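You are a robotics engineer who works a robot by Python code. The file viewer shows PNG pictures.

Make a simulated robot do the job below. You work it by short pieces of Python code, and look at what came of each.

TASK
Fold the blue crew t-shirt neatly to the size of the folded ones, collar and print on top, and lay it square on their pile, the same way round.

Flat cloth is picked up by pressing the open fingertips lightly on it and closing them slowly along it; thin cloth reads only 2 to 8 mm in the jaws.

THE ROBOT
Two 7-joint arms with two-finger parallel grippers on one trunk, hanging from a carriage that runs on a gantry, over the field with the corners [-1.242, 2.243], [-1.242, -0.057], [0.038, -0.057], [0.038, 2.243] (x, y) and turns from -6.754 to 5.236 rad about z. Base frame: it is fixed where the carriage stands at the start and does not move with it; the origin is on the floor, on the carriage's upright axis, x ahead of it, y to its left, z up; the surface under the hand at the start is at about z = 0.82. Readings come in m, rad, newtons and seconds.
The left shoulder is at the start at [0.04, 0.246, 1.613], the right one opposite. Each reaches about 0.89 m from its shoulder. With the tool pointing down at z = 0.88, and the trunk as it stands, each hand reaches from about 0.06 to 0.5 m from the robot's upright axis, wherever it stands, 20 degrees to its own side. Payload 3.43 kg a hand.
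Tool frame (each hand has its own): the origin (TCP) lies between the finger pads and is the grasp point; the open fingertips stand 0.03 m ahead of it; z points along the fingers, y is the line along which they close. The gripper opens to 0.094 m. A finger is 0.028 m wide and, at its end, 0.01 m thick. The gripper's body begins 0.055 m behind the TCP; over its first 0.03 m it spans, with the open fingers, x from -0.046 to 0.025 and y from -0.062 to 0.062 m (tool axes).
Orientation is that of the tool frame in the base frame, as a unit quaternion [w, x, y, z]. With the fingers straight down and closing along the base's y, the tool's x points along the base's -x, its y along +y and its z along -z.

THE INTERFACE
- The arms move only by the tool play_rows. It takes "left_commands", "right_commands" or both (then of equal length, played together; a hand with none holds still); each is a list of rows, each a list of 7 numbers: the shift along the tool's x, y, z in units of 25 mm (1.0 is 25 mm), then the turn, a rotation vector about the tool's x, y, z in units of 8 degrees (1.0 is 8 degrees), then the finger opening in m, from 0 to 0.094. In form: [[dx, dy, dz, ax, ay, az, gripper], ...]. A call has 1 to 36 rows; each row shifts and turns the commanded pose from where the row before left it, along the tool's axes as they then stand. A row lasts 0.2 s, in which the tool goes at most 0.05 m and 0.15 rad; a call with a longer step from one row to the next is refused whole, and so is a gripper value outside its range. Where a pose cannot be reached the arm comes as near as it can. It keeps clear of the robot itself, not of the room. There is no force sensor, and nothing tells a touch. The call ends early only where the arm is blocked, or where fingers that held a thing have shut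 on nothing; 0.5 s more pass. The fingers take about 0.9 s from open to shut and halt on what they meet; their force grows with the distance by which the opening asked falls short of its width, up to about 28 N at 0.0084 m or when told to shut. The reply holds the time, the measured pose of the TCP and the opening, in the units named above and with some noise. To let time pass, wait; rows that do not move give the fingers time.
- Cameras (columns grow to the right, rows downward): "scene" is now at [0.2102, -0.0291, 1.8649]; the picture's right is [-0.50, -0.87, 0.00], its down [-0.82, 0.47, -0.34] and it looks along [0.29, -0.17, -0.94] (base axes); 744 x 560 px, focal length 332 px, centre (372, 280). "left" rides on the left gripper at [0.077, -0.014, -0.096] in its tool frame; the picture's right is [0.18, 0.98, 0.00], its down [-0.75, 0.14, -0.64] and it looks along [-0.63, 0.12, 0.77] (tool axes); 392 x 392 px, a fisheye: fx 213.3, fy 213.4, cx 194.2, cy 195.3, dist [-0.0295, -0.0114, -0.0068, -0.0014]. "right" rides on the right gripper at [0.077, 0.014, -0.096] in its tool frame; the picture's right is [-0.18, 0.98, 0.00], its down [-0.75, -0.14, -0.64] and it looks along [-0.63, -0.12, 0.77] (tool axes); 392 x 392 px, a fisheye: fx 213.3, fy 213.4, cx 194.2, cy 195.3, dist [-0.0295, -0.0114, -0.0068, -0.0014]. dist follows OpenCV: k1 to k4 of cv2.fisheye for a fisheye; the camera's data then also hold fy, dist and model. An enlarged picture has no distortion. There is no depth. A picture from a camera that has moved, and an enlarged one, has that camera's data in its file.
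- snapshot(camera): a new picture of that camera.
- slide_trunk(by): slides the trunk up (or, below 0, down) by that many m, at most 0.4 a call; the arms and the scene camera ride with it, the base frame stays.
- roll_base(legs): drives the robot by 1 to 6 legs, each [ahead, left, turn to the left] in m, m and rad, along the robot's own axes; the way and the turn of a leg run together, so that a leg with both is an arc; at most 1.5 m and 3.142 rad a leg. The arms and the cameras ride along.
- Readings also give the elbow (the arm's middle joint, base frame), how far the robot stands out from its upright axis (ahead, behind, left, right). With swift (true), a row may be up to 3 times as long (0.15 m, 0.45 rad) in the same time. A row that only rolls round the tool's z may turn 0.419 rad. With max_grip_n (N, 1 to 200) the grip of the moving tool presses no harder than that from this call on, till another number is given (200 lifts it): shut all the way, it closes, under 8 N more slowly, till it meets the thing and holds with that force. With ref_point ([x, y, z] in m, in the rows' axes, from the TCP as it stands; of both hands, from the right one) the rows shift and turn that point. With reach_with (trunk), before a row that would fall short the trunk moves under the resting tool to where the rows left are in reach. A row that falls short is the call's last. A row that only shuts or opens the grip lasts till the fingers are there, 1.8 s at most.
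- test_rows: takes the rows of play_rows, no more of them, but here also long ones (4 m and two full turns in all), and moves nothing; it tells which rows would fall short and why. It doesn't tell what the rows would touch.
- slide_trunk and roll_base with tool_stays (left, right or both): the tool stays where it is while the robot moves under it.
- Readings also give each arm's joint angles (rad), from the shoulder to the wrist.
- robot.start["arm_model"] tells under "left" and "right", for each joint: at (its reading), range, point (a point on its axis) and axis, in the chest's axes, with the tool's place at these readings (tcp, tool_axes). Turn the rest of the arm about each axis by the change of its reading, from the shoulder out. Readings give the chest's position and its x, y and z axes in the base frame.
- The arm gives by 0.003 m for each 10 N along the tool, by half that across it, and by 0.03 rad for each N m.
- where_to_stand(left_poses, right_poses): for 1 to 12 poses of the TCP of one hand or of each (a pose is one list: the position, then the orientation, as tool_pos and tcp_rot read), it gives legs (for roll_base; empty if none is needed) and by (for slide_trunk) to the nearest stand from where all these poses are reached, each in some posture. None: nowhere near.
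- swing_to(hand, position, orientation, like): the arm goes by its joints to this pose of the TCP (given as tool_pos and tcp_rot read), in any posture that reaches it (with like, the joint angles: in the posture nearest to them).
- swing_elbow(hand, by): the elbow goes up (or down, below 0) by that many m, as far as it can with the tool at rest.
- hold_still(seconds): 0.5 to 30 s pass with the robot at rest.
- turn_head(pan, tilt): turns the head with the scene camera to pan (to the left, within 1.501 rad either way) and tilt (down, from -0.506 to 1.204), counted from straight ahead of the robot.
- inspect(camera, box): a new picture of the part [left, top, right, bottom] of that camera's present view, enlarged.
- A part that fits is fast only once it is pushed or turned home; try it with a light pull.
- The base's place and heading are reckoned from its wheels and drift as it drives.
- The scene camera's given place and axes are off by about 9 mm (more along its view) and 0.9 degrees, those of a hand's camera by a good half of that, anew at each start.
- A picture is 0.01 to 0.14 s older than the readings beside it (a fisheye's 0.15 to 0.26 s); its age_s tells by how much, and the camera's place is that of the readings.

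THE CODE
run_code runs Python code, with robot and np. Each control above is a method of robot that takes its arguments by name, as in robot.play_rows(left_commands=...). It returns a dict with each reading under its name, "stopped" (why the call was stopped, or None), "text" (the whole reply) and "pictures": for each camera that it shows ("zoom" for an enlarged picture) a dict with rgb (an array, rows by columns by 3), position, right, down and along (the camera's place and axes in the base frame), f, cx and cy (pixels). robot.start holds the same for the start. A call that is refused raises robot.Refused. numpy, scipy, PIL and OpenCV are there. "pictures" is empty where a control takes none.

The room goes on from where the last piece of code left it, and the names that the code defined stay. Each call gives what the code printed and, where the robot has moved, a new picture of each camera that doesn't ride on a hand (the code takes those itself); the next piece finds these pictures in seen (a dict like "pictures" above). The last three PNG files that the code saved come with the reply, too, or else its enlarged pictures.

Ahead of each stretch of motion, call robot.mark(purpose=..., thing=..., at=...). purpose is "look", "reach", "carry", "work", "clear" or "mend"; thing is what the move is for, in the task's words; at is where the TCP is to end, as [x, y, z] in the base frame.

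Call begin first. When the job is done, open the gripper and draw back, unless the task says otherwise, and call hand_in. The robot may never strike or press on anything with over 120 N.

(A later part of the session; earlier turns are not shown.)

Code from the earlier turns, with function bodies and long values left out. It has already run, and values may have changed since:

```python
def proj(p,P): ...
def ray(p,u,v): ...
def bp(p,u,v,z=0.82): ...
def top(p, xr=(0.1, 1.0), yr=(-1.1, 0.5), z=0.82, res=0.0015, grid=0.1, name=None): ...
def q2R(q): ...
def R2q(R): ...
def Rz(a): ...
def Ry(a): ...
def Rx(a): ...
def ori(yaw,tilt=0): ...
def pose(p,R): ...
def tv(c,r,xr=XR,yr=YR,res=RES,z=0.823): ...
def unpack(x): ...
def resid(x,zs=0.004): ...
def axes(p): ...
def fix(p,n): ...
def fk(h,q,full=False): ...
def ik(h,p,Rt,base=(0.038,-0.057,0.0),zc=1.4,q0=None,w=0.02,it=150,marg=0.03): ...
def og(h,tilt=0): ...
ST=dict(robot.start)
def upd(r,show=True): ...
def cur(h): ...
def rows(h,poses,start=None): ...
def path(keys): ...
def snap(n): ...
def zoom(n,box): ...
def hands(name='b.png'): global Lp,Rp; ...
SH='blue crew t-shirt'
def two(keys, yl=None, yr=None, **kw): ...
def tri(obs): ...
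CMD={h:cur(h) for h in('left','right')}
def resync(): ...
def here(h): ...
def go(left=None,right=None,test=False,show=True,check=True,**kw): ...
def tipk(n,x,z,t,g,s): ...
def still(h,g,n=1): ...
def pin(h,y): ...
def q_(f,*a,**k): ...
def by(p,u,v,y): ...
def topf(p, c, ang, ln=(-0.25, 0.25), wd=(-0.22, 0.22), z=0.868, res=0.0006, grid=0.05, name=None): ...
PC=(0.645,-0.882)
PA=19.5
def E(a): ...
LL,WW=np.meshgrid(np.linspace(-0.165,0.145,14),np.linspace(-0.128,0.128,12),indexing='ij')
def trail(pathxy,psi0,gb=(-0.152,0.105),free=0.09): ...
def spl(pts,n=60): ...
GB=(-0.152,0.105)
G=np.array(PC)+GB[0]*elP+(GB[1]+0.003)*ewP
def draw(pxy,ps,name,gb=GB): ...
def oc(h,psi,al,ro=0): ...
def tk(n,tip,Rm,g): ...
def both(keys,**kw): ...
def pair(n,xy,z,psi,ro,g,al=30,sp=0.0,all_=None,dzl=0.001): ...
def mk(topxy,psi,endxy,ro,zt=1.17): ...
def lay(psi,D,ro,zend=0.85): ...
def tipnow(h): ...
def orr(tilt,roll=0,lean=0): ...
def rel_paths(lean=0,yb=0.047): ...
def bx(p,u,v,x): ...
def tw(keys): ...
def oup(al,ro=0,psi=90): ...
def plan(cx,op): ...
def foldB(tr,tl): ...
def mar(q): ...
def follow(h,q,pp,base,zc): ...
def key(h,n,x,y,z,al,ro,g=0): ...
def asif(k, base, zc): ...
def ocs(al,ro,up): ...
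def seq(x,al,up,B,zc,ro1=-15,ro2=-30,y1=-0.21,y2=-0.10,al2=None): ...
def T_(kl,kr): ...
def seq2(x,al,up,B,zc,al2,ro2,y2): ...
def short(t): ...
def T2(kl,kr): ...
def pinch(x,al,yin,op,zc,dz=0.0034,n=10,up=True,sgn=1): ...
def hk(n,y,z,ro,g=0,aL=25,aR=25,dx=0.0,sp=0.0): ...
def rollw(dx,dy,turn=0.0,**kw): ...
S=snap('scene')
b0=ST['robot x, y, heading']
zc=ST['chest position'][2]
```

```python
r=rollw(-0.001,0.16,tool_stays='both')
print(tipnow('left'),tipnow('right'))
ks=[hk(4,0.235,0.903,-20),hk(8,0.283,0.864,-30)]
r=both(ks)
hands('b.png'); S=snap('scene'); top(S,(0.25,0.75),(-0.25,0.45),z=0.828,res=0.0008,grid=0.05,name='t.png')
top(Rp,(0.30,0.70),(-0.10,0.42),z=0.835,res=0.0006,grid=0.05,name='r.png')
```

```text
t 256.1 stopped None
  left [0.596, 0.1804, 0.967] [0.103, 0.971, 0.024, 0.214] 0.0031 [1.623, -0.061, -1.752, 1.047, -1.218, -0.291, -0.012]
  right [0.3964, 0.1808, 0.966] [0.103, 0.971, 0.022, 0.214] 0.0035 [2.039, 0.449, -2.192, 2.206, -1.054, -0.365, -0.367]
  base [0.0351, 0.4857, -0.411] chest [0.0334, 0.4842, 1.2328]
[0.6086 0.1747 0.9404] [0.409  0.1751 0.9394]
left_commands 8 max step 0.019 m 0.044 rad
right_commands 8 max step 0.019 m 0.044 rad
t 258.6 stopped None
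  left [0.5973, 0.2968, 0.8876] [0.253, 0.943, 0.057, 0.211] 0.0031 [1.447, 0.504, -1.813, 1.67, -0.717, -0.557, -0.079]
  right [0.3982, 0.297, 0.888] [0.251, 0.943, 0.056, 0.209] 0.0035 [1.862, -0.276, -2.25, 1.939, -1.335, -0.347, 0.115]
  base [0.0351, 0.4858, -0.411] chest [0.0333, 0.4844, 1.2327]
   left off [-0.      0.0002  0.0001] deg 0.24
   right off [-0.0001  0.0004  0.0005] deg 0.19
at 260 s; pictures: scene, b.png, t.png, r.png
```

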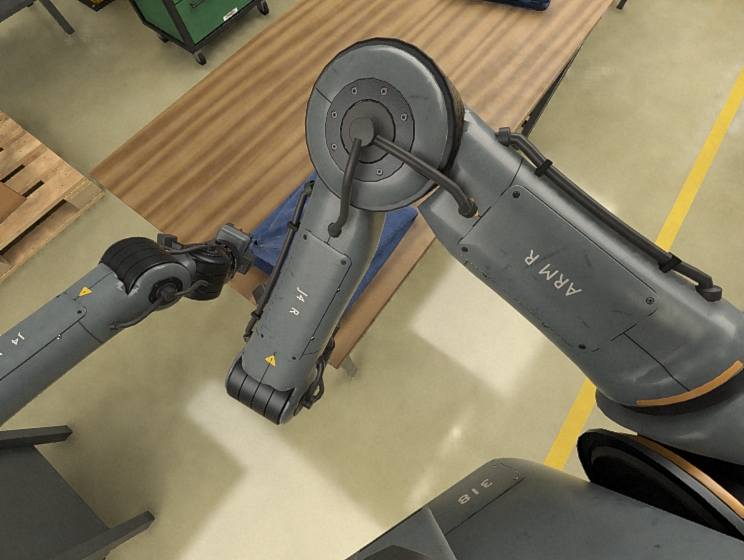

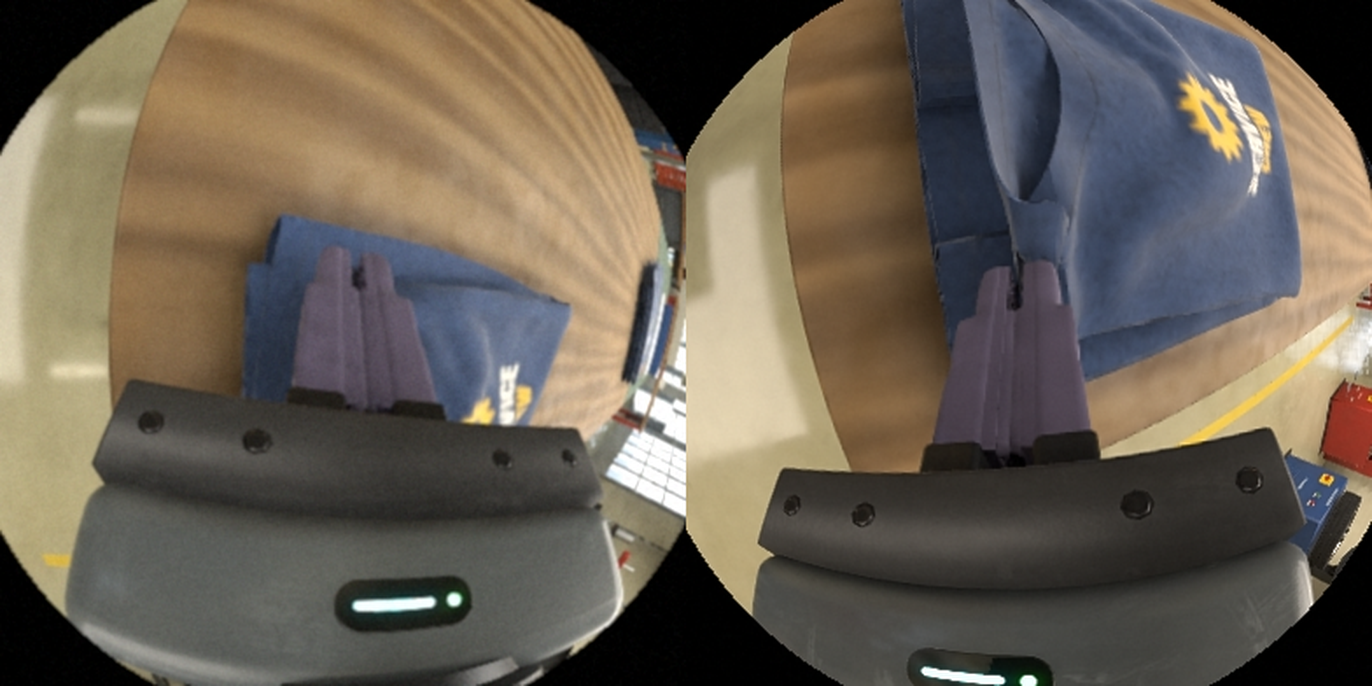

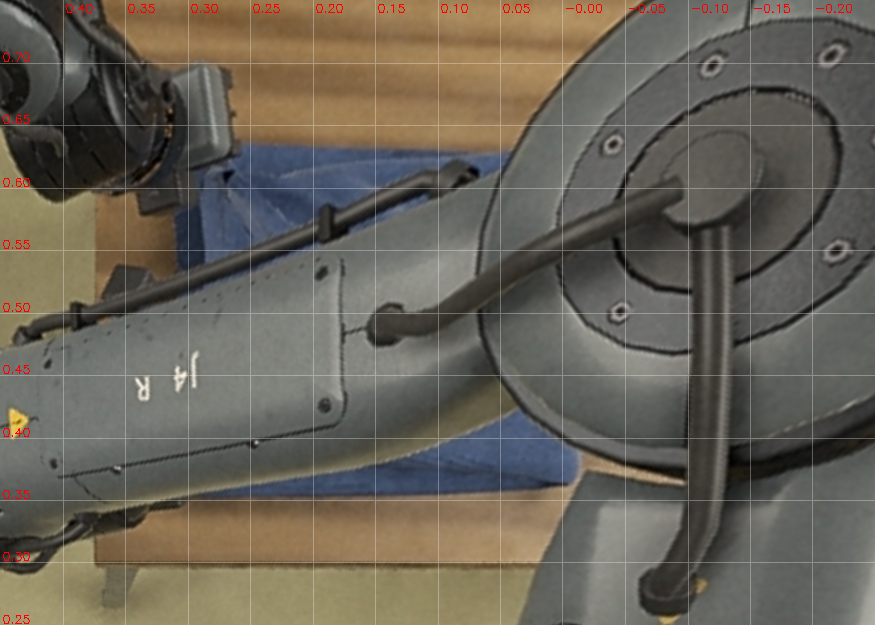

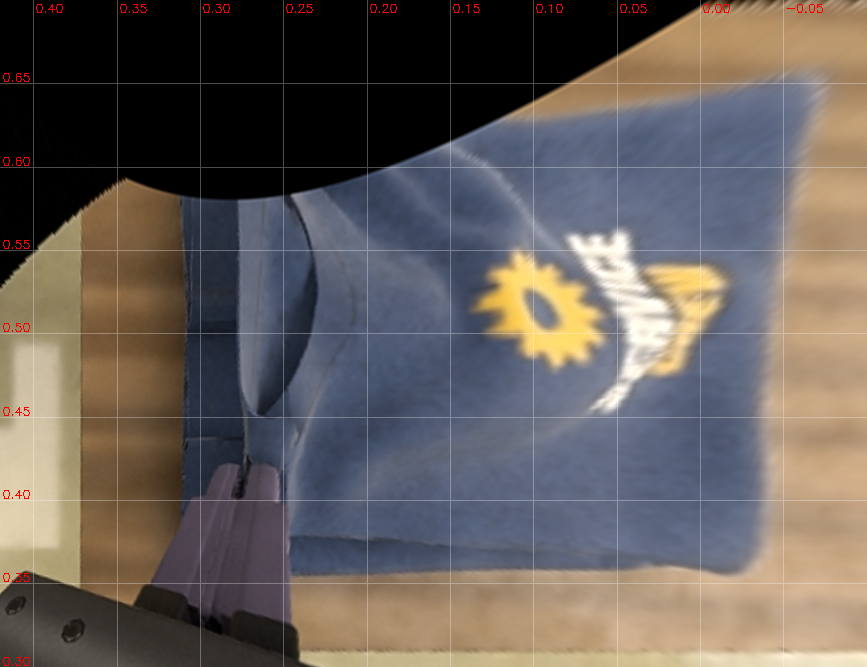

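```python
r=both([hk(4,0.305,0.846,-32)],show=False)
robot.mark(purpose='clear',thing=SH+': let go of the shoulders',at=[0.5,0.35,0.92])
ks=[hk(3,0.305,0.850,-32,0.02),hk(6,0.330,0.858,-30,0.028),hk(10,0.345,0.905,-18,0.045)]
r=both(ks)
hands('b.png'); S=snap('scene'); top(S,(0.25,0.75),(-0.25,0.45),z=0.828,res=0.0008,grid=0.05,name='t.png')
top(Rp,(0.30,0.70),(-0.10,0.42),z=0.835,res=0.0006,grid=0.05,name='r.png')
```

```text
left_commands 4 max step 0.007 m 0.009 rad
right_commands 4 max step 0.007 m 0.009 rad
   left off [-0.0006 -0.0002 -0.0004] deg 0.16
   right off [-0.0001  0.0001 -0.0003] deg 0.27
left_commands 10 max step 0.017 m 0.052 rad
right_commands 10 max step 0.017 m 0.052 rad
t 268.3 stopped None
  left [0.597, 0.3539, 0.9309] [0.153, 0.964, 0.033, 0.216] 0.0449 [1.588, 0.543, -1.798, 1.773, -1.066, -0.489, 0.061]
  right [0.3976, 0.3536, 0.9315] [0.153, 0.964, 0.034, 0.215] 0.0449 [1.92, -0.188, -2.053, 2.005, -1.306, -0.295, 0.12]
  base [0.0351, 0.4858, -0.411] chest [0.0333, 0.4845, 1.2325]
   left off [-0.0003  0.0005  0.    ] deg 0.28
   right off [-0.0007  0.0002  0.0006] deg 0.15
at 268 s; pictures: scene, b.png, t.png, r.png
```

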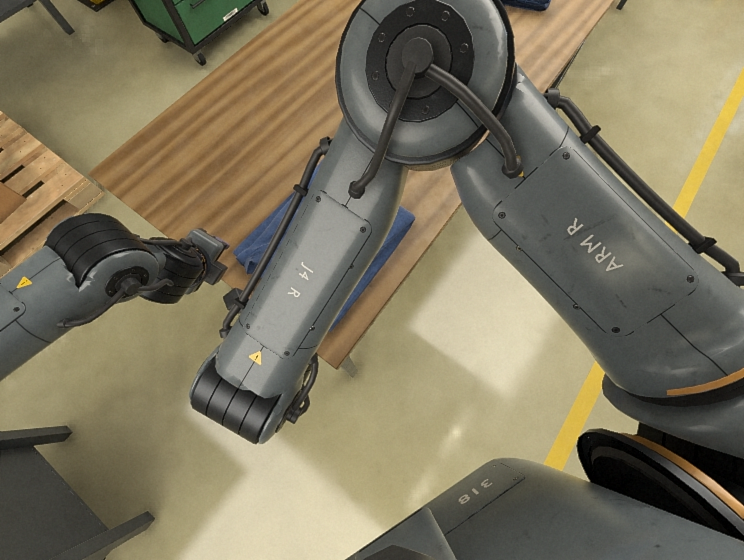

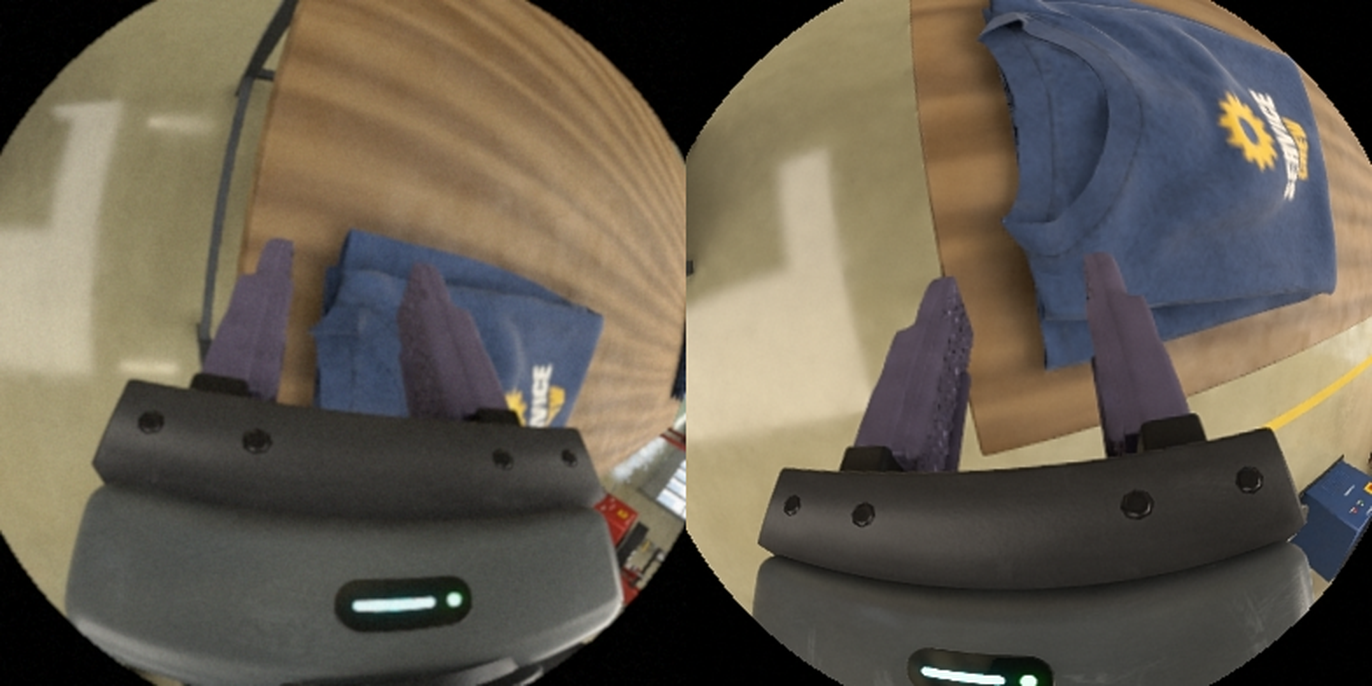

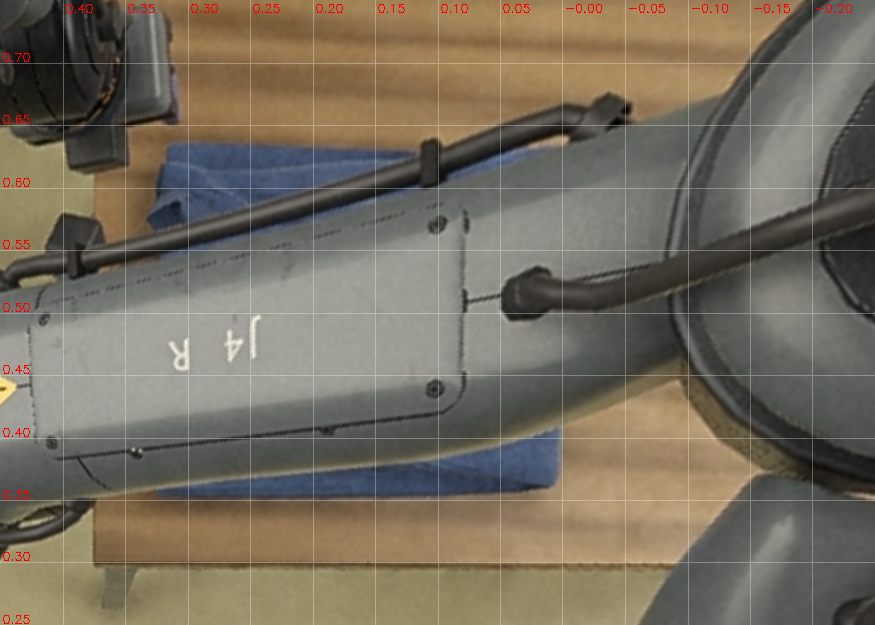

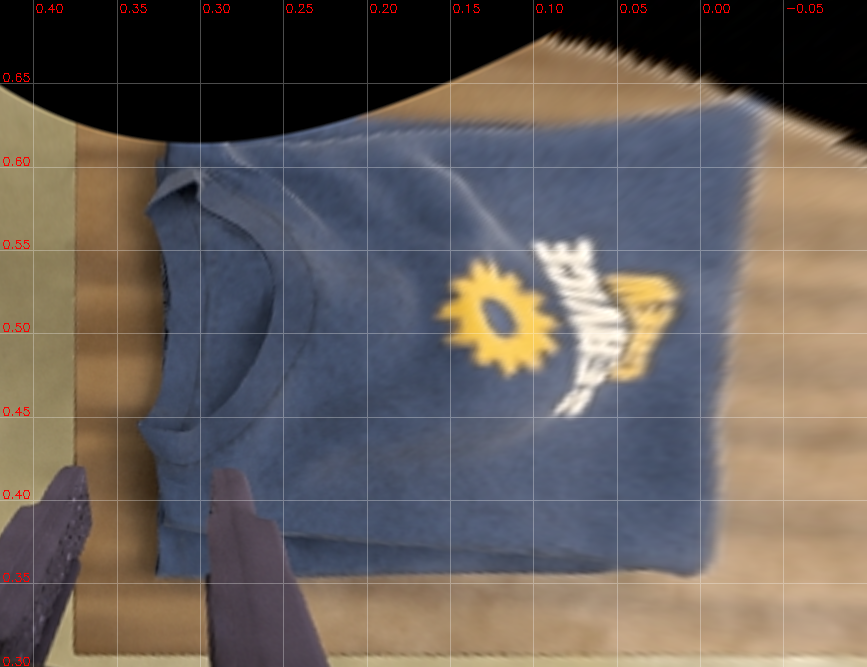

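```python
print(LL.shape, LL.min(), LL.max(), WW.min(), WW.max(), GB, G)
g0=np.array([0.607,0.035])
way=[g0,(0.675,-0.22),(0.795,-0.50),(0.81,-0.715),(0.70,-0.885),G]
P2=spl(way,61); ps=trail(P2,90)
for i in range(0,61,5): print(i,P2[i].round(3),round(ps[i],1))
def dkeys(al0,al1,ro1,B,zc):
    idx=[10,20,30,38,46,53,60]; zs=[0.855,0.86,0.89,0.93,0.93,0.915,0.89]
    ks=[tk(6,(g0[0],g0[1],0.87),oup(al0),0.05),tk(8,(g0[0],g0[1],0.835),oup(al0),0.05)]
    for j,(i,z) in enumerate(zip(idx,zs)):
        f=min(1,(j+1)/5)
        ks.append(tk(12+4*j,(P2[i][0],P2[i][1],z),oup(al0+(al1-al0)*f,ro1*min(1,(j+1)/2),ps[i]),0))
    return [asif(k,B,zc) for k in ks]
def T1(kl,kr):
    return T2(kl,kr)
for hd in (0.13,0.26,0.40):
  for zc in (1.23,1.16,1.10):
    for al1,ro1 in ((55,25),(55,10),(62,15)):
        B=(0.037,-0.056,hd)
        kl=[asif(tk(6,(0.30,0.40,zc-0.15),ocs(25,0,True),0.05),B,zc)]; kl.append((36,)+kl[0][1:])
        print(hd,zc,al1,ro1,T2(kl,dkeys(42,al1,ro1,B,zc)))
```

```text
(14, 12) -0.165 0.145 -0.128 0.128 (-0.152, 0.105) [ 0.5378 -1.0345]
0 [0.607 0.035] 90.0
5 [ 0.629 -0.064] 81.1
10 [ 0.655 -0.161] 76.4
15 [ 0.689 -0.255] 75.4
20 [ 0.731 -0.345] 76.4
25 [ 0.772 -0.437] 76.8
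30 [ 0.805 -0.535] 74.9
35 [ 0.819 -0.637] 69.6
40 [ 0.804 -0.734] 60.2
45 [ 0.754 -0.822] 47.0
50 [ 0.686 -0.899] 34.1
55 [ 0.613 -0.969] 24.1
60 [ 0.538 -1.035] 16.9
0.13 1.23 55 25 left hand would fall short: row 4, 5, 6, 7, 8, 9 (row 4: joint 4, 5 at its end
0.13 1.23 55 10 left hand would fall short: row 4, 5, 6, 7, 8, 9 (row 4: joint 4, 5 at its end | right hand would fall short: row 36 (row 36: joint 3 at its end
0.13 1.23 62 15 left hand would fall short: row 4, 5, 6, 7, 8, 9 (row 4: joint 4, 5 at its end
0.13 1.16 55 25 left hand would fall short: row 4, 5, 6, 7, 8, 9 (row 4: joint 4, 5 at its end
0.13 1.16 55 10 left hand would fall short: row 4, 5, 6, 7, 8, 9 (row 4: joint 4, 5 at its end
0.13 1.16 62 15 left hand would fall short: row 4, 5, 6, 7, 8, 9 (row 4: joint 4, 5 at its end
0.13 1.1 55 25 left hand would fall short: row 4, 5, 6, 7, 8, 9 (row 4: joint 4, 5 at its end
0.13 1.1 55 10 left hand would fall short: row 4, 5, 6, 7, 8, 9 (row 4: joint 4, 5 at its end
0.13 1.1 62 15 left hand would fall short: row 4, 5, 6, 7, 8, 9 (row 4: joint 4, 5 at its end
0.26 1.23 55 25 left hand would fall short: row 5, 6, 7, 8, 9, 10, 11, 12, 13, 14, 15, 16, 17, 18, 19, 20, 21, 
0.26 1.23 55 10 left hand would fall short: row 5, 6, 7, 8, 9, 10, 11, 12, 13, 14, 15, 16, 17, 18, 19, 20, 21, 
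0.26 1.23 62 15 left hand would fall short: row 5, 6, 7, 8, 9, 10, 11, 12, 13, 14, 15, 16, 17, 18, 19, 20, 21, 
0.26 1.16 55 25 left hand would fall short: row 5, 6, 7, 8, 9, 10, 11, 12, 13, 14, 15, 16, 17, 18, 19, 20, 21, 
0.26 1.16 55 10 left hand would fall short: row 5, 6, 7, 8, 9, 10, 11, 12, 13, 14, 15, 16, 17, 18, 19, 20, 21, 
0.26 1.16 62 15 left hand would fall short: row 5, 6, 7, 8, 9, 10, 11, 12, 13, 14, 15, 16, 17, 18, 19, 20, 21, 
0.26 1.1 55 25 left hand would fall short: row 5, 6, 7, 8, 9, 10, 11, 12, 13, 14, 15, 16, 17, 18, 19, 20, 21, 
0.26 1.1 55 10 left hand would fall short: row 5, 6, 7, 8, 9, 10, 11, 12, 13, 14, 15, 16, 17, 18, 19, 20, 21, 
0.26 1.1 62 15 left hand would fall short: row 5, 6, 7, 8, 9, 10, 11, 12, 13, 14, 15, 16, 17, 18, 19, 20, 21, 
0.4 1.23 55 25 every row is in reach
0.4 1.23 55 10 every row is in reach
0.4 1.23 62 15 every row is in reach
0.4 1.16 55 25 every row is in reach
0.4 1.16 55 10 every row is in reach
0.4 1.16 62 15 every row is in reach
0.4 1.1 55 25 every row is in reach
0.4 1.1 55 10 every row is in reach
0.4 1.1 62 15 every row is in reach
at 268 s; pictures: scene
```

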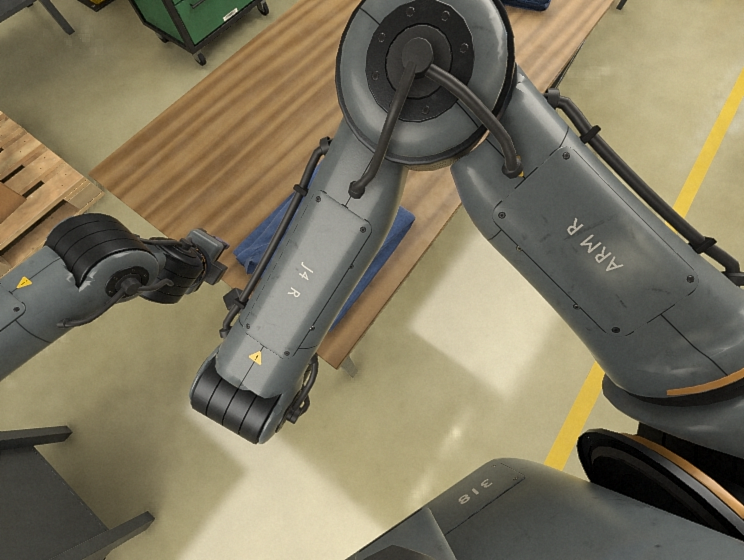

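```python
def rf(B,a,l): 
    c,s=np.cos(B[2]),np.sin(B[2]); return B[0]+c*a-s*l,B[1]+s*a+c*l
G0=G.copy()
for hd in (0.2,0.3,0.4):
  for zc in (1.2325,1.18):
    for ex in (0.015,0.03,0.045):
        B=(0.037,-0.056,hd)
        x,y=rf(B,0.47,0.30)
        kl=[asif(tk(6,(x,y,zc-0.27),Rz(np.degrees(hd)+20)@ocs(25,0,True),0.05),B,zc)]; kl.append((36,)+kl[0][1:])
        kr=dkeys(42,58,20,B,zc); Ge=G+ex*np.array([0.3,-0.95])
        kr[-1]=asif(tk(36,(Ge[0],Ge[1],0.885),oup(58,20,19.5),0),B,zc)
        print(hd,zc,ex,T2(kl,kr))
```

```text
0.2 1.2325 0.015 right hand would fall short: row 36 (row 36: the arm is stretched
0.2 1.2325 0.03 right hand would fall short: row 35, 36 (row 35: the arm is stretched
0.2 1.2325 0.045 right hand would fall short: row 35, 36 (row 35: the arm is stretched
0.2 1.18 0.015 every row is in reach
0.2 1.18 0.03 right hand would fall short: row 36 (row 36: the arm is stretched
0.2 1.18 0.045 right hand would fall short: row 36 (row 36: the arm is stretched
0.3 1.2325 0.015 right hand would fall short: row 36 (row 36: the arm is stretched
0.3 1.2325 0.03 right hand would fall short: row 35, 36 (row 35: the arm is stretched
0.3 1.2325 0.045 right hand would fall short: row 35, 36 (row 35: the arm is stretched
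0.3 1.18 0.015 every row is in reach
0.3 1.18 0.03 right hand would fall short: row 36 (row 36: the arm is stretched
0.3 1.18 0.045 right hand would fall short: row 36 (row 36: the arm is stretched
0.4 1.2325 0.015 right hand would fall short: row 36 (row 36: the arm is stretched
0.4 1.2325 0.03 right hand would fall short: row 35, 36 (row 35: the arm is stretched
0.4 1.2325 0.045 right hand would fall short: row 35, 36 (row 35: the arm is stretched
0.4 1.18 0.015 every row is in reach
0.4 1.18 0.03 right hand would fall short: row 36 (row 36: joint 3 at its end
0.4 1.18 0.045 right hand would fall short: row 35, 36 (row 35: joint 3 at its end
at 268 s; pictures: scene
```

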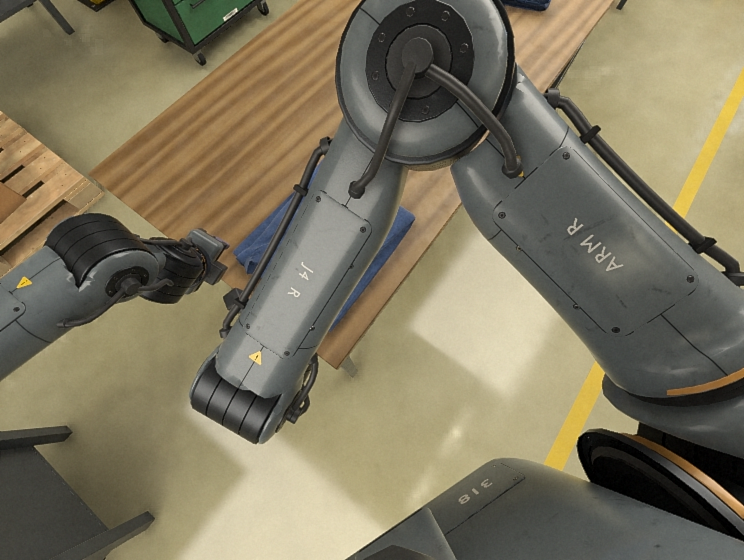

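```python
robot.mark(purpose='reach',thing=SH+': corner of the cross fold, to take it to the pile',at=[0.59,0.02,0.86])
b0=np.array(ST['robot x, y, heading']); tgt=np.array([0.035,-0.054,0.28]); th=tgt[2]-b0[2]; mid=b0[2]+th/2
d=(tgt-b0)[:2]*(th/2)/np.sin(th/2); c,s=np.cos(mid),np.sin(mid)
leg=[float(c*d[0]+s*d[1]),float(-s*d[0]+c*d[1]),float(th)]; print(leg)
r=robot.roll_base(legs=[leg]); upd(r); resync(); print(r['text'][:300])
print(tipnow('left'),tipnow('right'))
hands('b.png')
```

```text
[0.03594266312378626, -0.5495166100792254, 0.6910000000000001]
t 271.8 stopped None
  left [0.5485, 0.2039, 0.9307] [0.071, 0.895, 0.359, 0.256] 0.0449 [1.588, 0.543, -1.798, 1.773, -1.065, -0.489, 0.061]
  right [0.3953, 0.0768, 0.9309] [0.071, 0.895, 0.36, 0.254] 0.0449 [1.918, -0.19, -2.053, 2.002, -1.306, -0.295, 0.12]
  base [0.0299, -0.0552, 0.279] chest [0.0314, -0.0559, 1.2325]
t: 271.8
left_tool_pos: [0.5485, 0.2039, 0.9307]
left_tcp_rot: [0.071, 0.895, 0.359, 0.256]
left_opening: 0.0449
left_joint angles: [1.588, 0.543, -1.798, 1.773, -1.065, -0.489, 0.061]
left_elbow: [0.255, 0.419, 1.231]
right_tool_pos: [0.3953, 0.0768, 0.9309]
right_tcp_rot: [0.071, 0.895, 0.36, 0.25
[0.5638 0.2056 0.9049] [0.4105 0.0785 0.9051]
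at 272 s; pictures: scene, b.png
```

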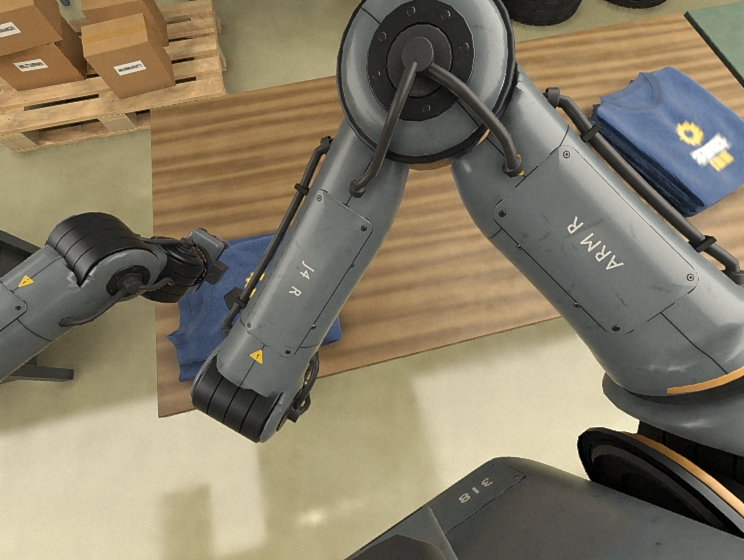

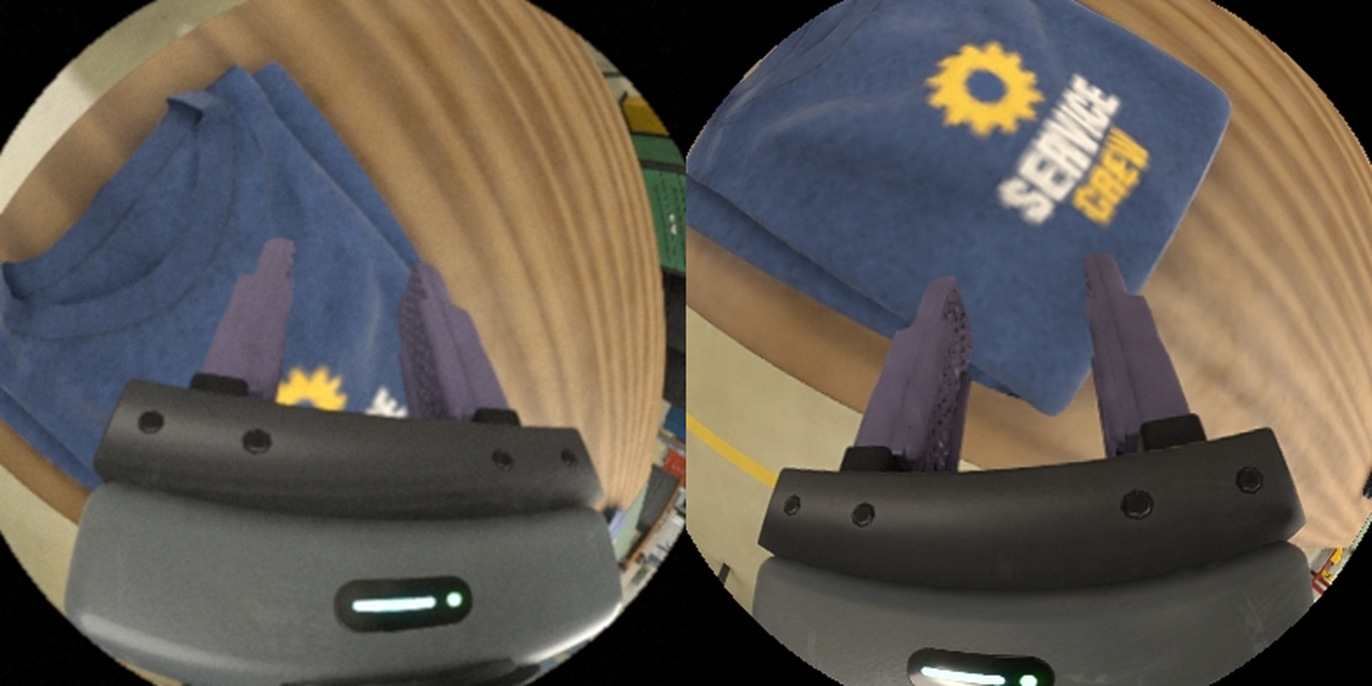

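```python
B=tuple(ST['robot x, y, heading']); x,y=rf(B,0.45,0.34)
kl=[here('left'),tk(9,(x,y,1.03),Rz(np.degrees(B[2])+20)@ocs(25,0,True),0.045)]
kr=[here('right'),tk(9,(0.60,0.015,0.955),oup(42,3),0.065)]
print(x,y,q_(go,path(kl),path(kr),test=True))
r=go(path(kl),path(kr))
hands('b.png'); S=snap('scene'); top(S,(0.25,0.75),(-0.15,0.45),z=0.832,res=0.0007,grid=0.05,name='t.png')
top(Rp,(0.45,0.70),(-0.08,0.25),z=0.835,res=0.0004,grid=0.02,name='r.png')
```

```text
0.368864976286742 0.39558015134977764 every row is in reach
left_commands 9 max step 0.033 m 0.036 rad
right_commands 9 max step 0.022 m 0.089 rad
t 274.1 stopped None
  left [0.3589, 0.3879, 1.0574] [-0.067, 0.928, 0.304, 0.207] 0.0449 [2.264, 1.115, -2.115, 2.302, -1.403, -0.162, -0.093]
  right [0.5802, 0.0131, 0.9774] [-0.025, 0.934, -0.01, 0.357] 0.0647 [1.991, 0.145, -2.206, 1.883, -1.157, -0.459, 0.44]
  base [0.0299, -0.0554, 0.279] chest [0.0317, -0.0561, 1.2322]
   left off [ 0.0003 -0.0002  0.0002] deg 0.31
   right off [ 0.0003 -0.0007  0.0001] deg 0.19
at 274 s; pictures: scene, b.png, t.png, r.png
```

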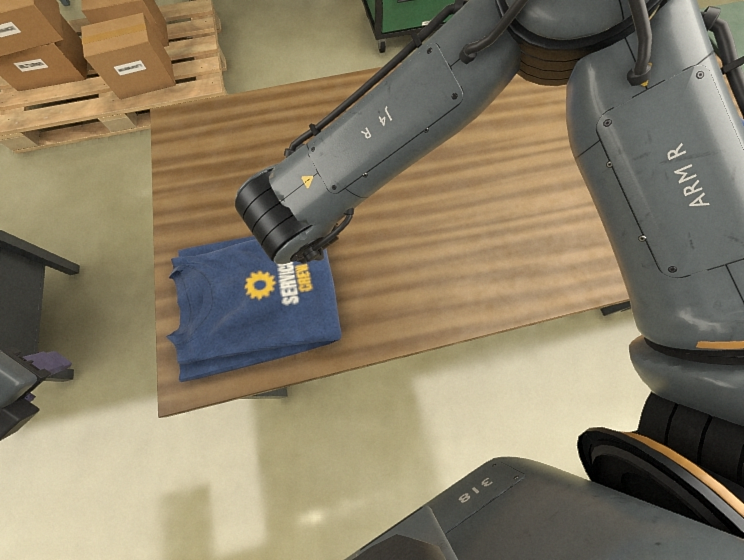

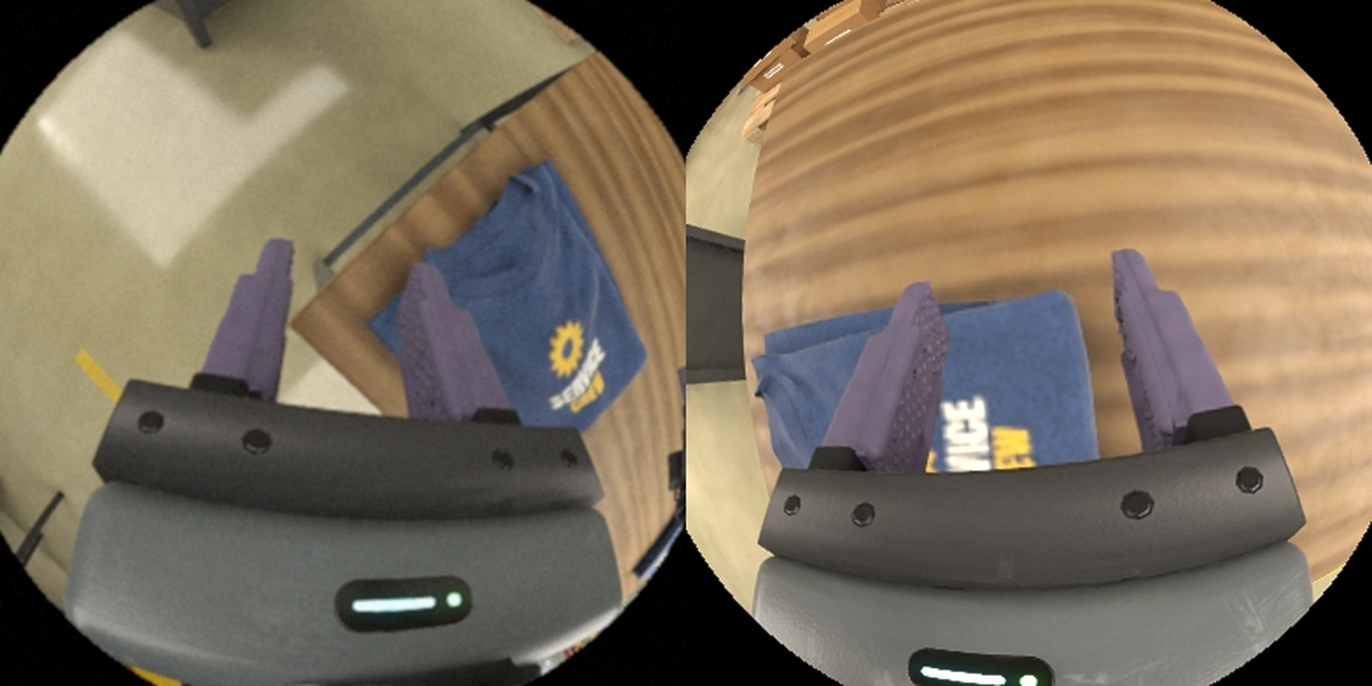

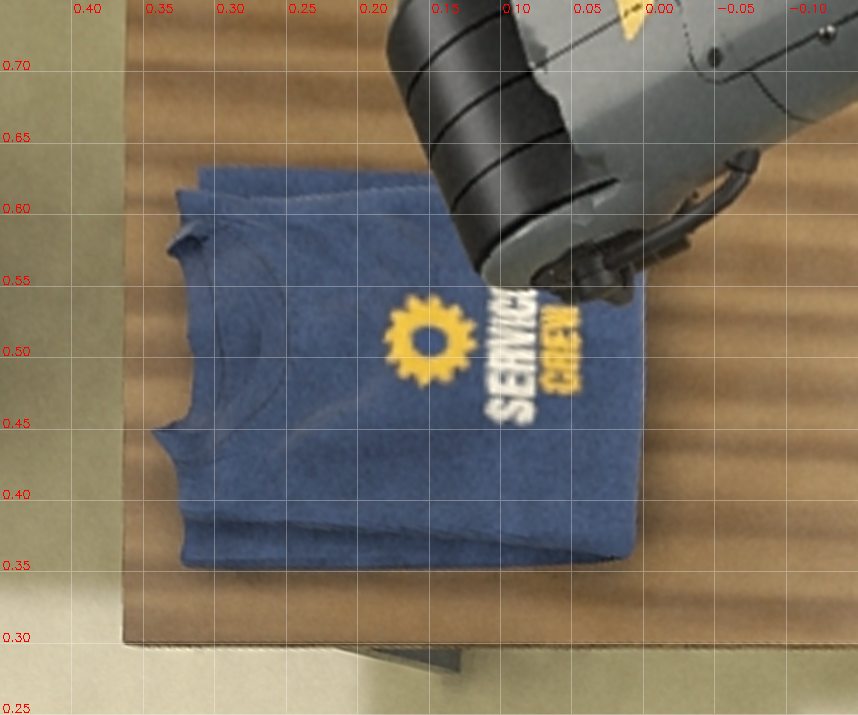

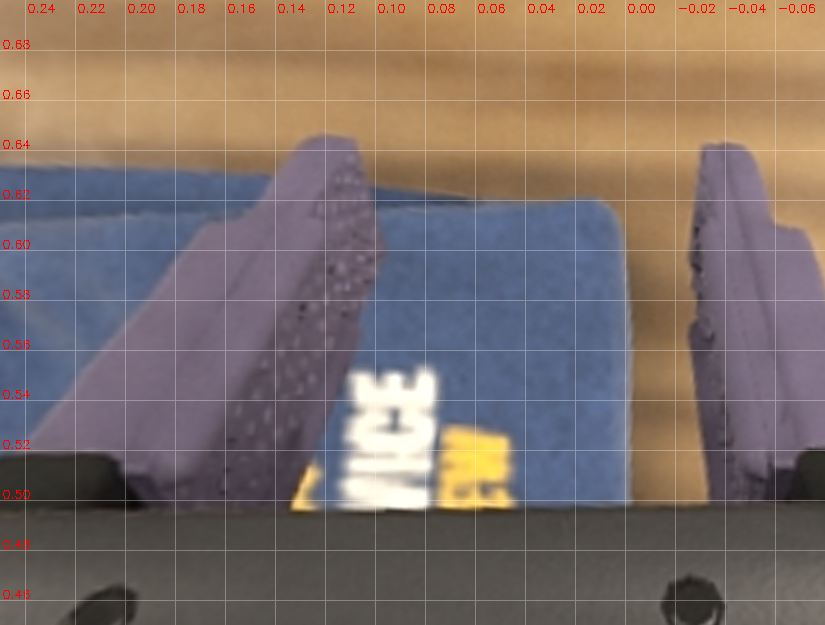

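```python
r=robot.slide_trunk(by=-0.085); upd(r); resync()
zc_=0.8285+0.008-0.0025
cr=pinch(0.594,42,0.042,0.062,zc_,dz=0.0065)
pr=path([here('right'),(3,cr[0][0]+[0,0,0.010],cr[0][1],0.062),(5,)+cr[0]])+cr+[cr[-1]]*2
print(q_(go,None,pr,test=True))
r=go(None,pr)
print(tipnow('right'),ST['right_elbow'])
hands('b.png'); S=snap('scene'); top(S,(0.25,0.75),(-0.15,0.45),z=0.832,res=0.0007,grid=0.05,name='t.png')
```

```text
t 275.8 stopped None
  left [0.359, 0.3882, 0.9729] [-0.067, 0.928, 0.304, 0.207] 0.0449 [2.258, 1.115, -2.115, 2.302, -1.403, -0.166, -0.091]
  right [0.5805, 0.0137, 0.8937] [-0.024, 0.933, -0.009, 0.358] 0.0647 [1.991, 0.143, -2.21, 1.881, -1.155, -0.457, 0.442]
  base [0.03, -0.0554, 0.279] chest [0.0318, -0.0558, 1.1486]
every row is in reach
right_commands 18 max step 0.013 m 0.016 rad
t 279.4 stopped None
  left [0.3593, 0.3878, 0.9724] [-0.067, 0.928, 0.304, 0.207] 0.0449 [2.262, 1.115, -2.114, 2.302, -1.405, -0.162, -0.091]
  right [0.575, 0.0341, 0.8575] [-0.065, 0.93, -0.026, 0.361] 0.0101 [1.883, 0.131, -2.199, 1.84, -1.11, -0.576, 0.464]
  base [0.0299, -0.0554, 0.279] chest [0.0322, -0.0562, 1.1471]
   right off [ 0.0011 -0.0013  0.0026] deg 0.44
[0.594  0.0385 0.8328] [0.459, -0.209, 1.234]
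at 279 s; pictures: scene, b.png, t.png
```

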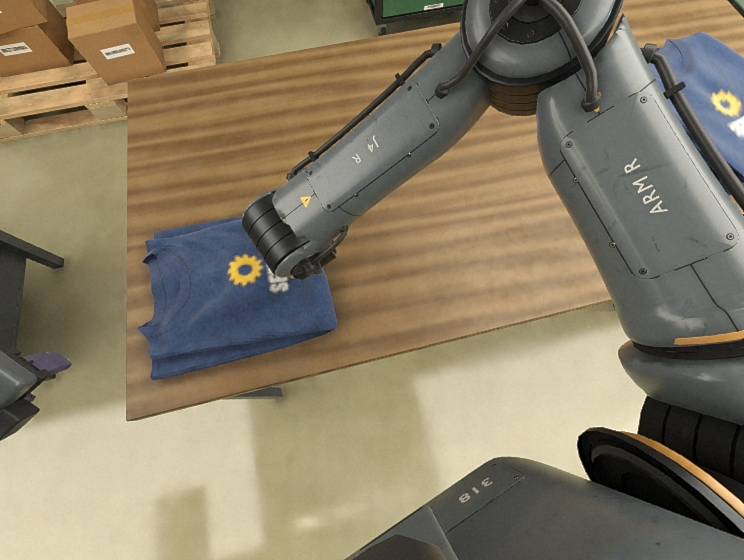

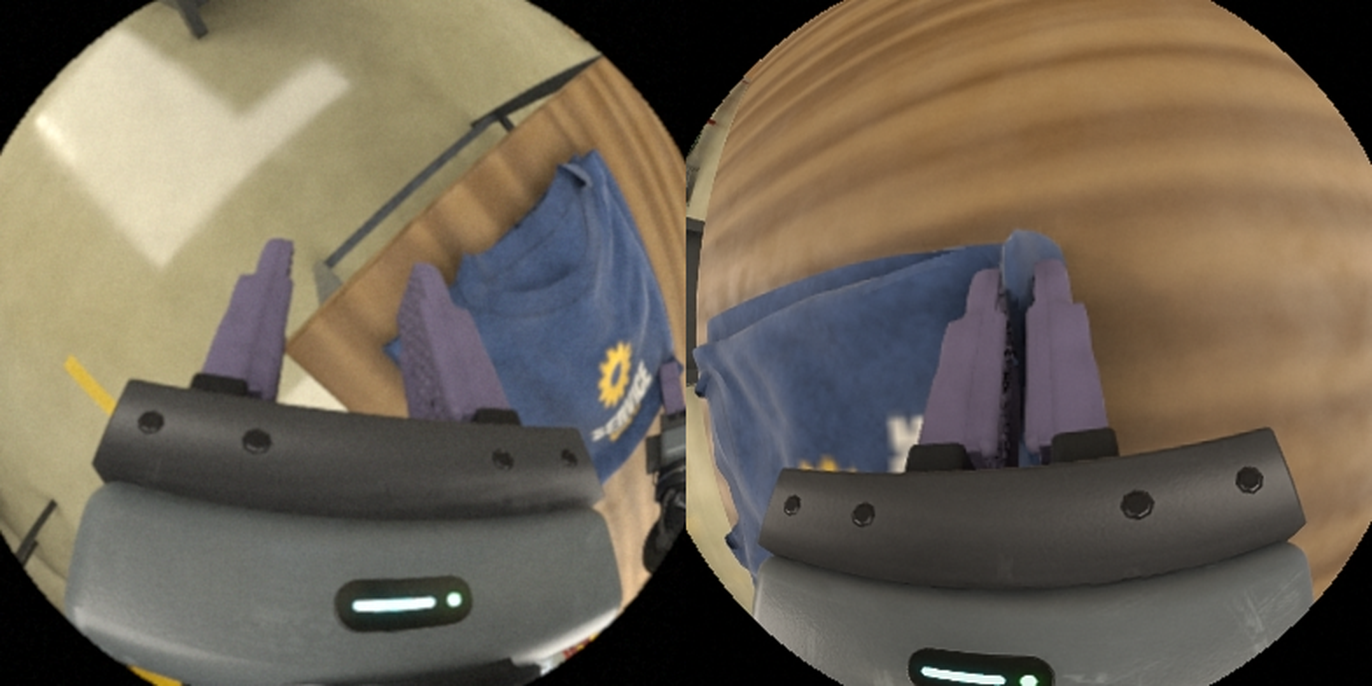

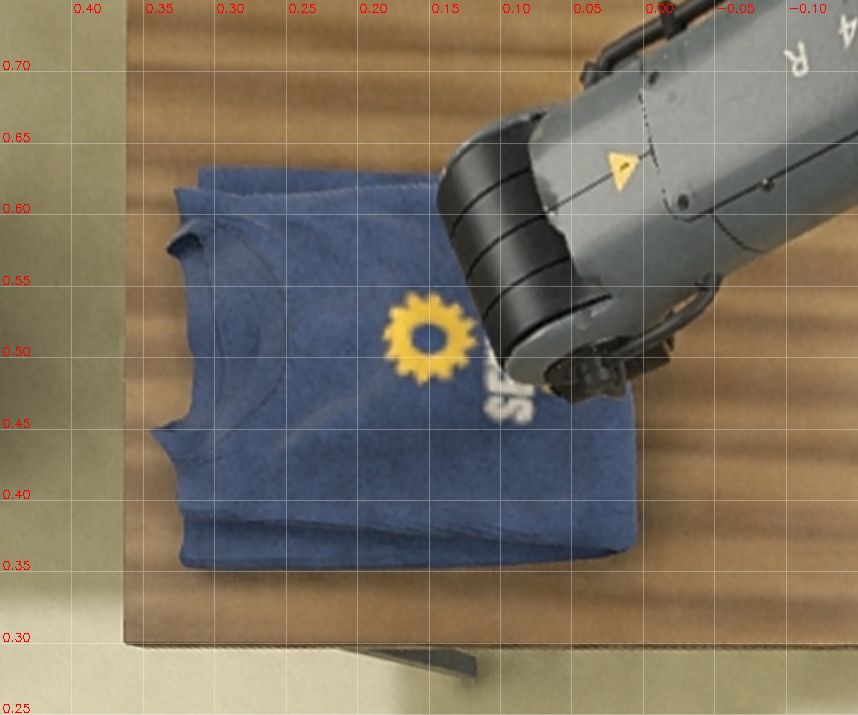

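```python
el,ew=E(PA); GB=(-0.135,0.101); G=PC+(-0.139)*el+0.1015*ew; print(G)
g0=np.array([0.594,0.0385])
way=[g0,(0.665,-0.22),(0.79,-0.49),(0.81,-0.705),(0.705,-0.872),G]
P2=spl(way,61); ps=trail(P2,90,gb=GB)
for i in range(0,61,5): print(i,P2[i].round(3),round(ps[i],1))
robot.mark(purpose='carry',thing=SH+': draw the folded shirt onto the pile',at=[0.55,-1.0,0.905])
kr=[here('right')]+[tk(n,(P2[i][0],P2[i][1],z),oup(a,ro,ps[i]),0) for n,i,z,a,ro in ((3,1,0.845,42,14),(7,5,0.85,43,22),(12,11,0.85,45,24),(17,17,0.85,46,24),(22,22,0.85,47,24))]
r=go(None,path(kr))
hands('b.png'); S=snap('scene'); top(S,(0.3,1.0),(-0.6,0.2),z=0.832,res=0.0009,grid=0.05,name='t.png')
```

```text
[ 0.5479 -1.0241]
0 [0.594 0.038] 90.0
5 [ 0.616 -0.06 ] 79.9
10 [ 0.642 -0.156] 74.7
15 [ 0.677 -0.248] 73.7
20 [ 0.721 -0.337] 75.0
25 [ 0.765 -0.427] 75.8
30 [ 0.8   -0.523] 74.0
35 [ 0.818 -0.623] 68.6
40 [ 0.805 -0.721] 58.9
45 [ 0.758 -0.808] 45.1
50 [ 0.692 -0.886] 31.9
55 [ 0.621 -0.957] 21.9
60 [ 0.548 -1.024] 14.9
right_commands 22 max step 0.024 m 0.049 rad
t 284.2 stopped None
  left [0.3587, 0.3879, 0.9724] [-0.067, 0.928, 0.304, 0.207] 0.0449 [2.258, 1.115, -2.115, 2.302, -1.401, -0.168, -0.093]
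  right [0.7141, -0.3762, 0.8683] [-0.14, 0.879, -0.194, 0.413] 0.0094 [1.703, 1.428, -2.086, 1.845, -0.347, -0.492, -0.721]
  base [0.0299, -0.0554, 0.279] chest [0.0317, -0.0561, 1.1489]
   right off [-0.0012 -0.0008 -0.0004] deg 0.28
at 285 s; pictures: scene, b.png, t.png
```

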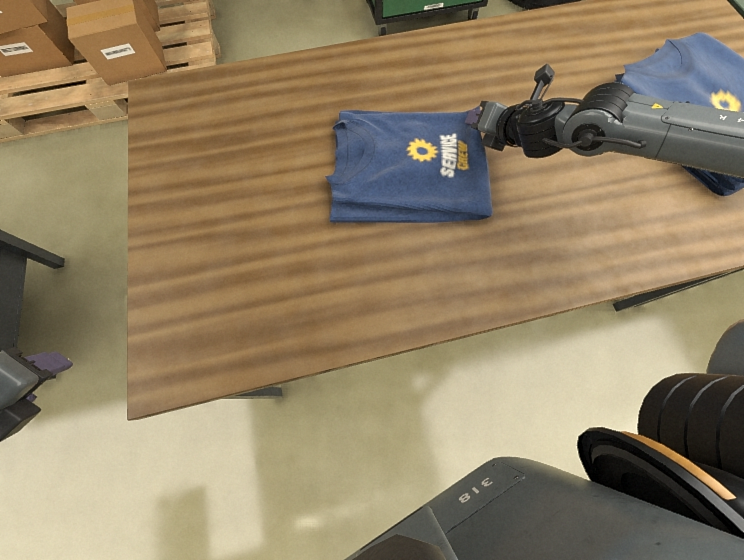

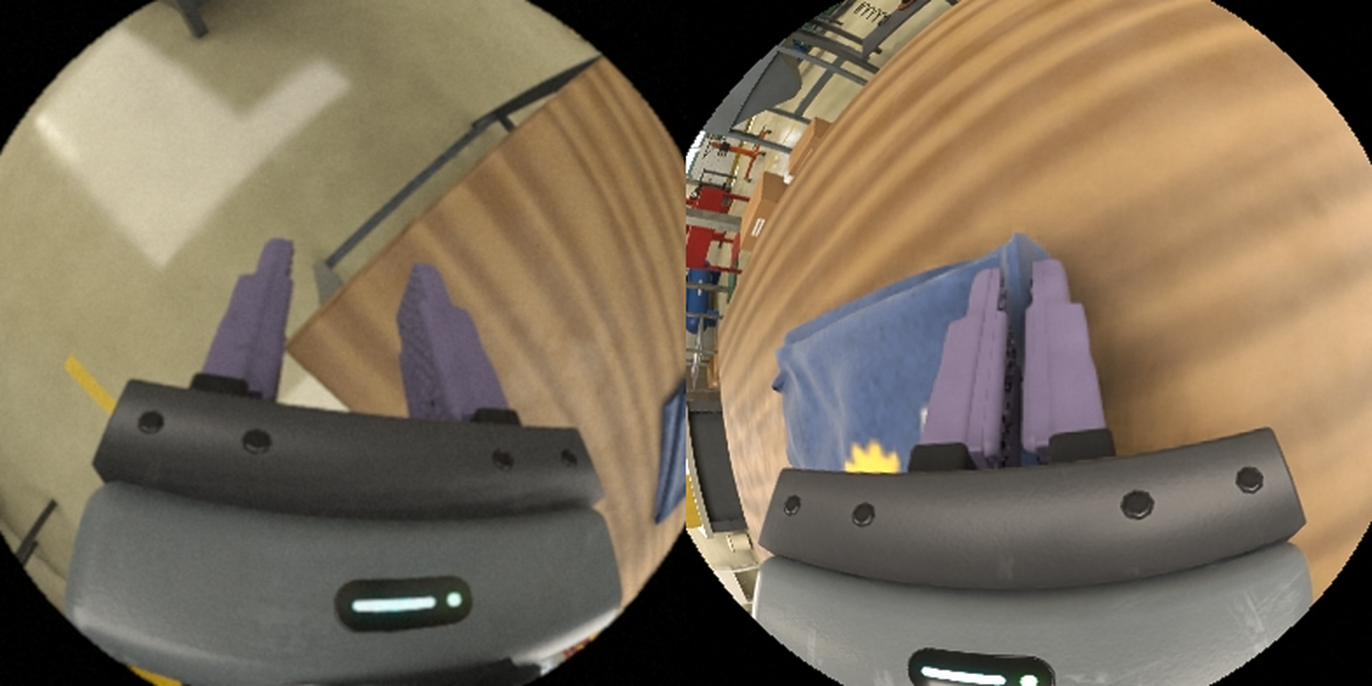

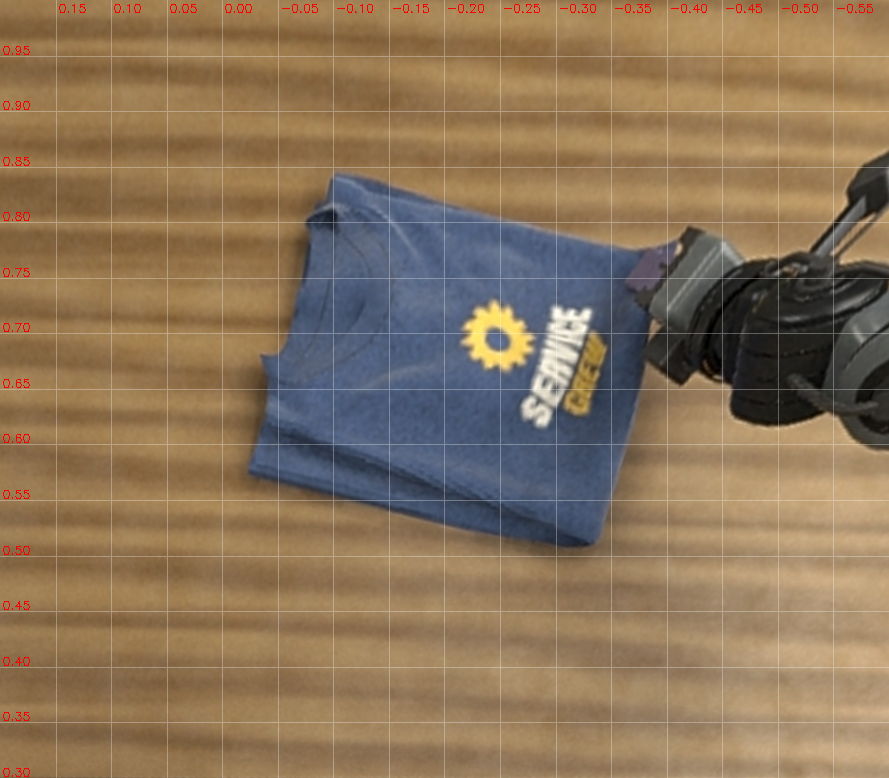

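```python
robot.mark(purpose='look',thing='the pile of folded shirts',at=[float(v) for v in CMD['right'][0]])
r=robot.turn_head(pan=-1.12,tilt=0.95); upd(r,False)
S=snap('scene'); print(S['position'],ST['right_elbow'])
topf(S,PC,PA,ln=(-0.25,0.25),wd=(-0.22,0.22),z=0.868,res=0.0006,name='p.png')
top(S,(0.3,1.1),(-1.15,0.05),z=0.832,res=0.0012,grid=0.1,name='t.png')
```

```text
[ 0.2361 -0.0673  1.4254] [0.303, -0.579, 1.144]
at 286 s; pictures: scene, p.png, t.png
```

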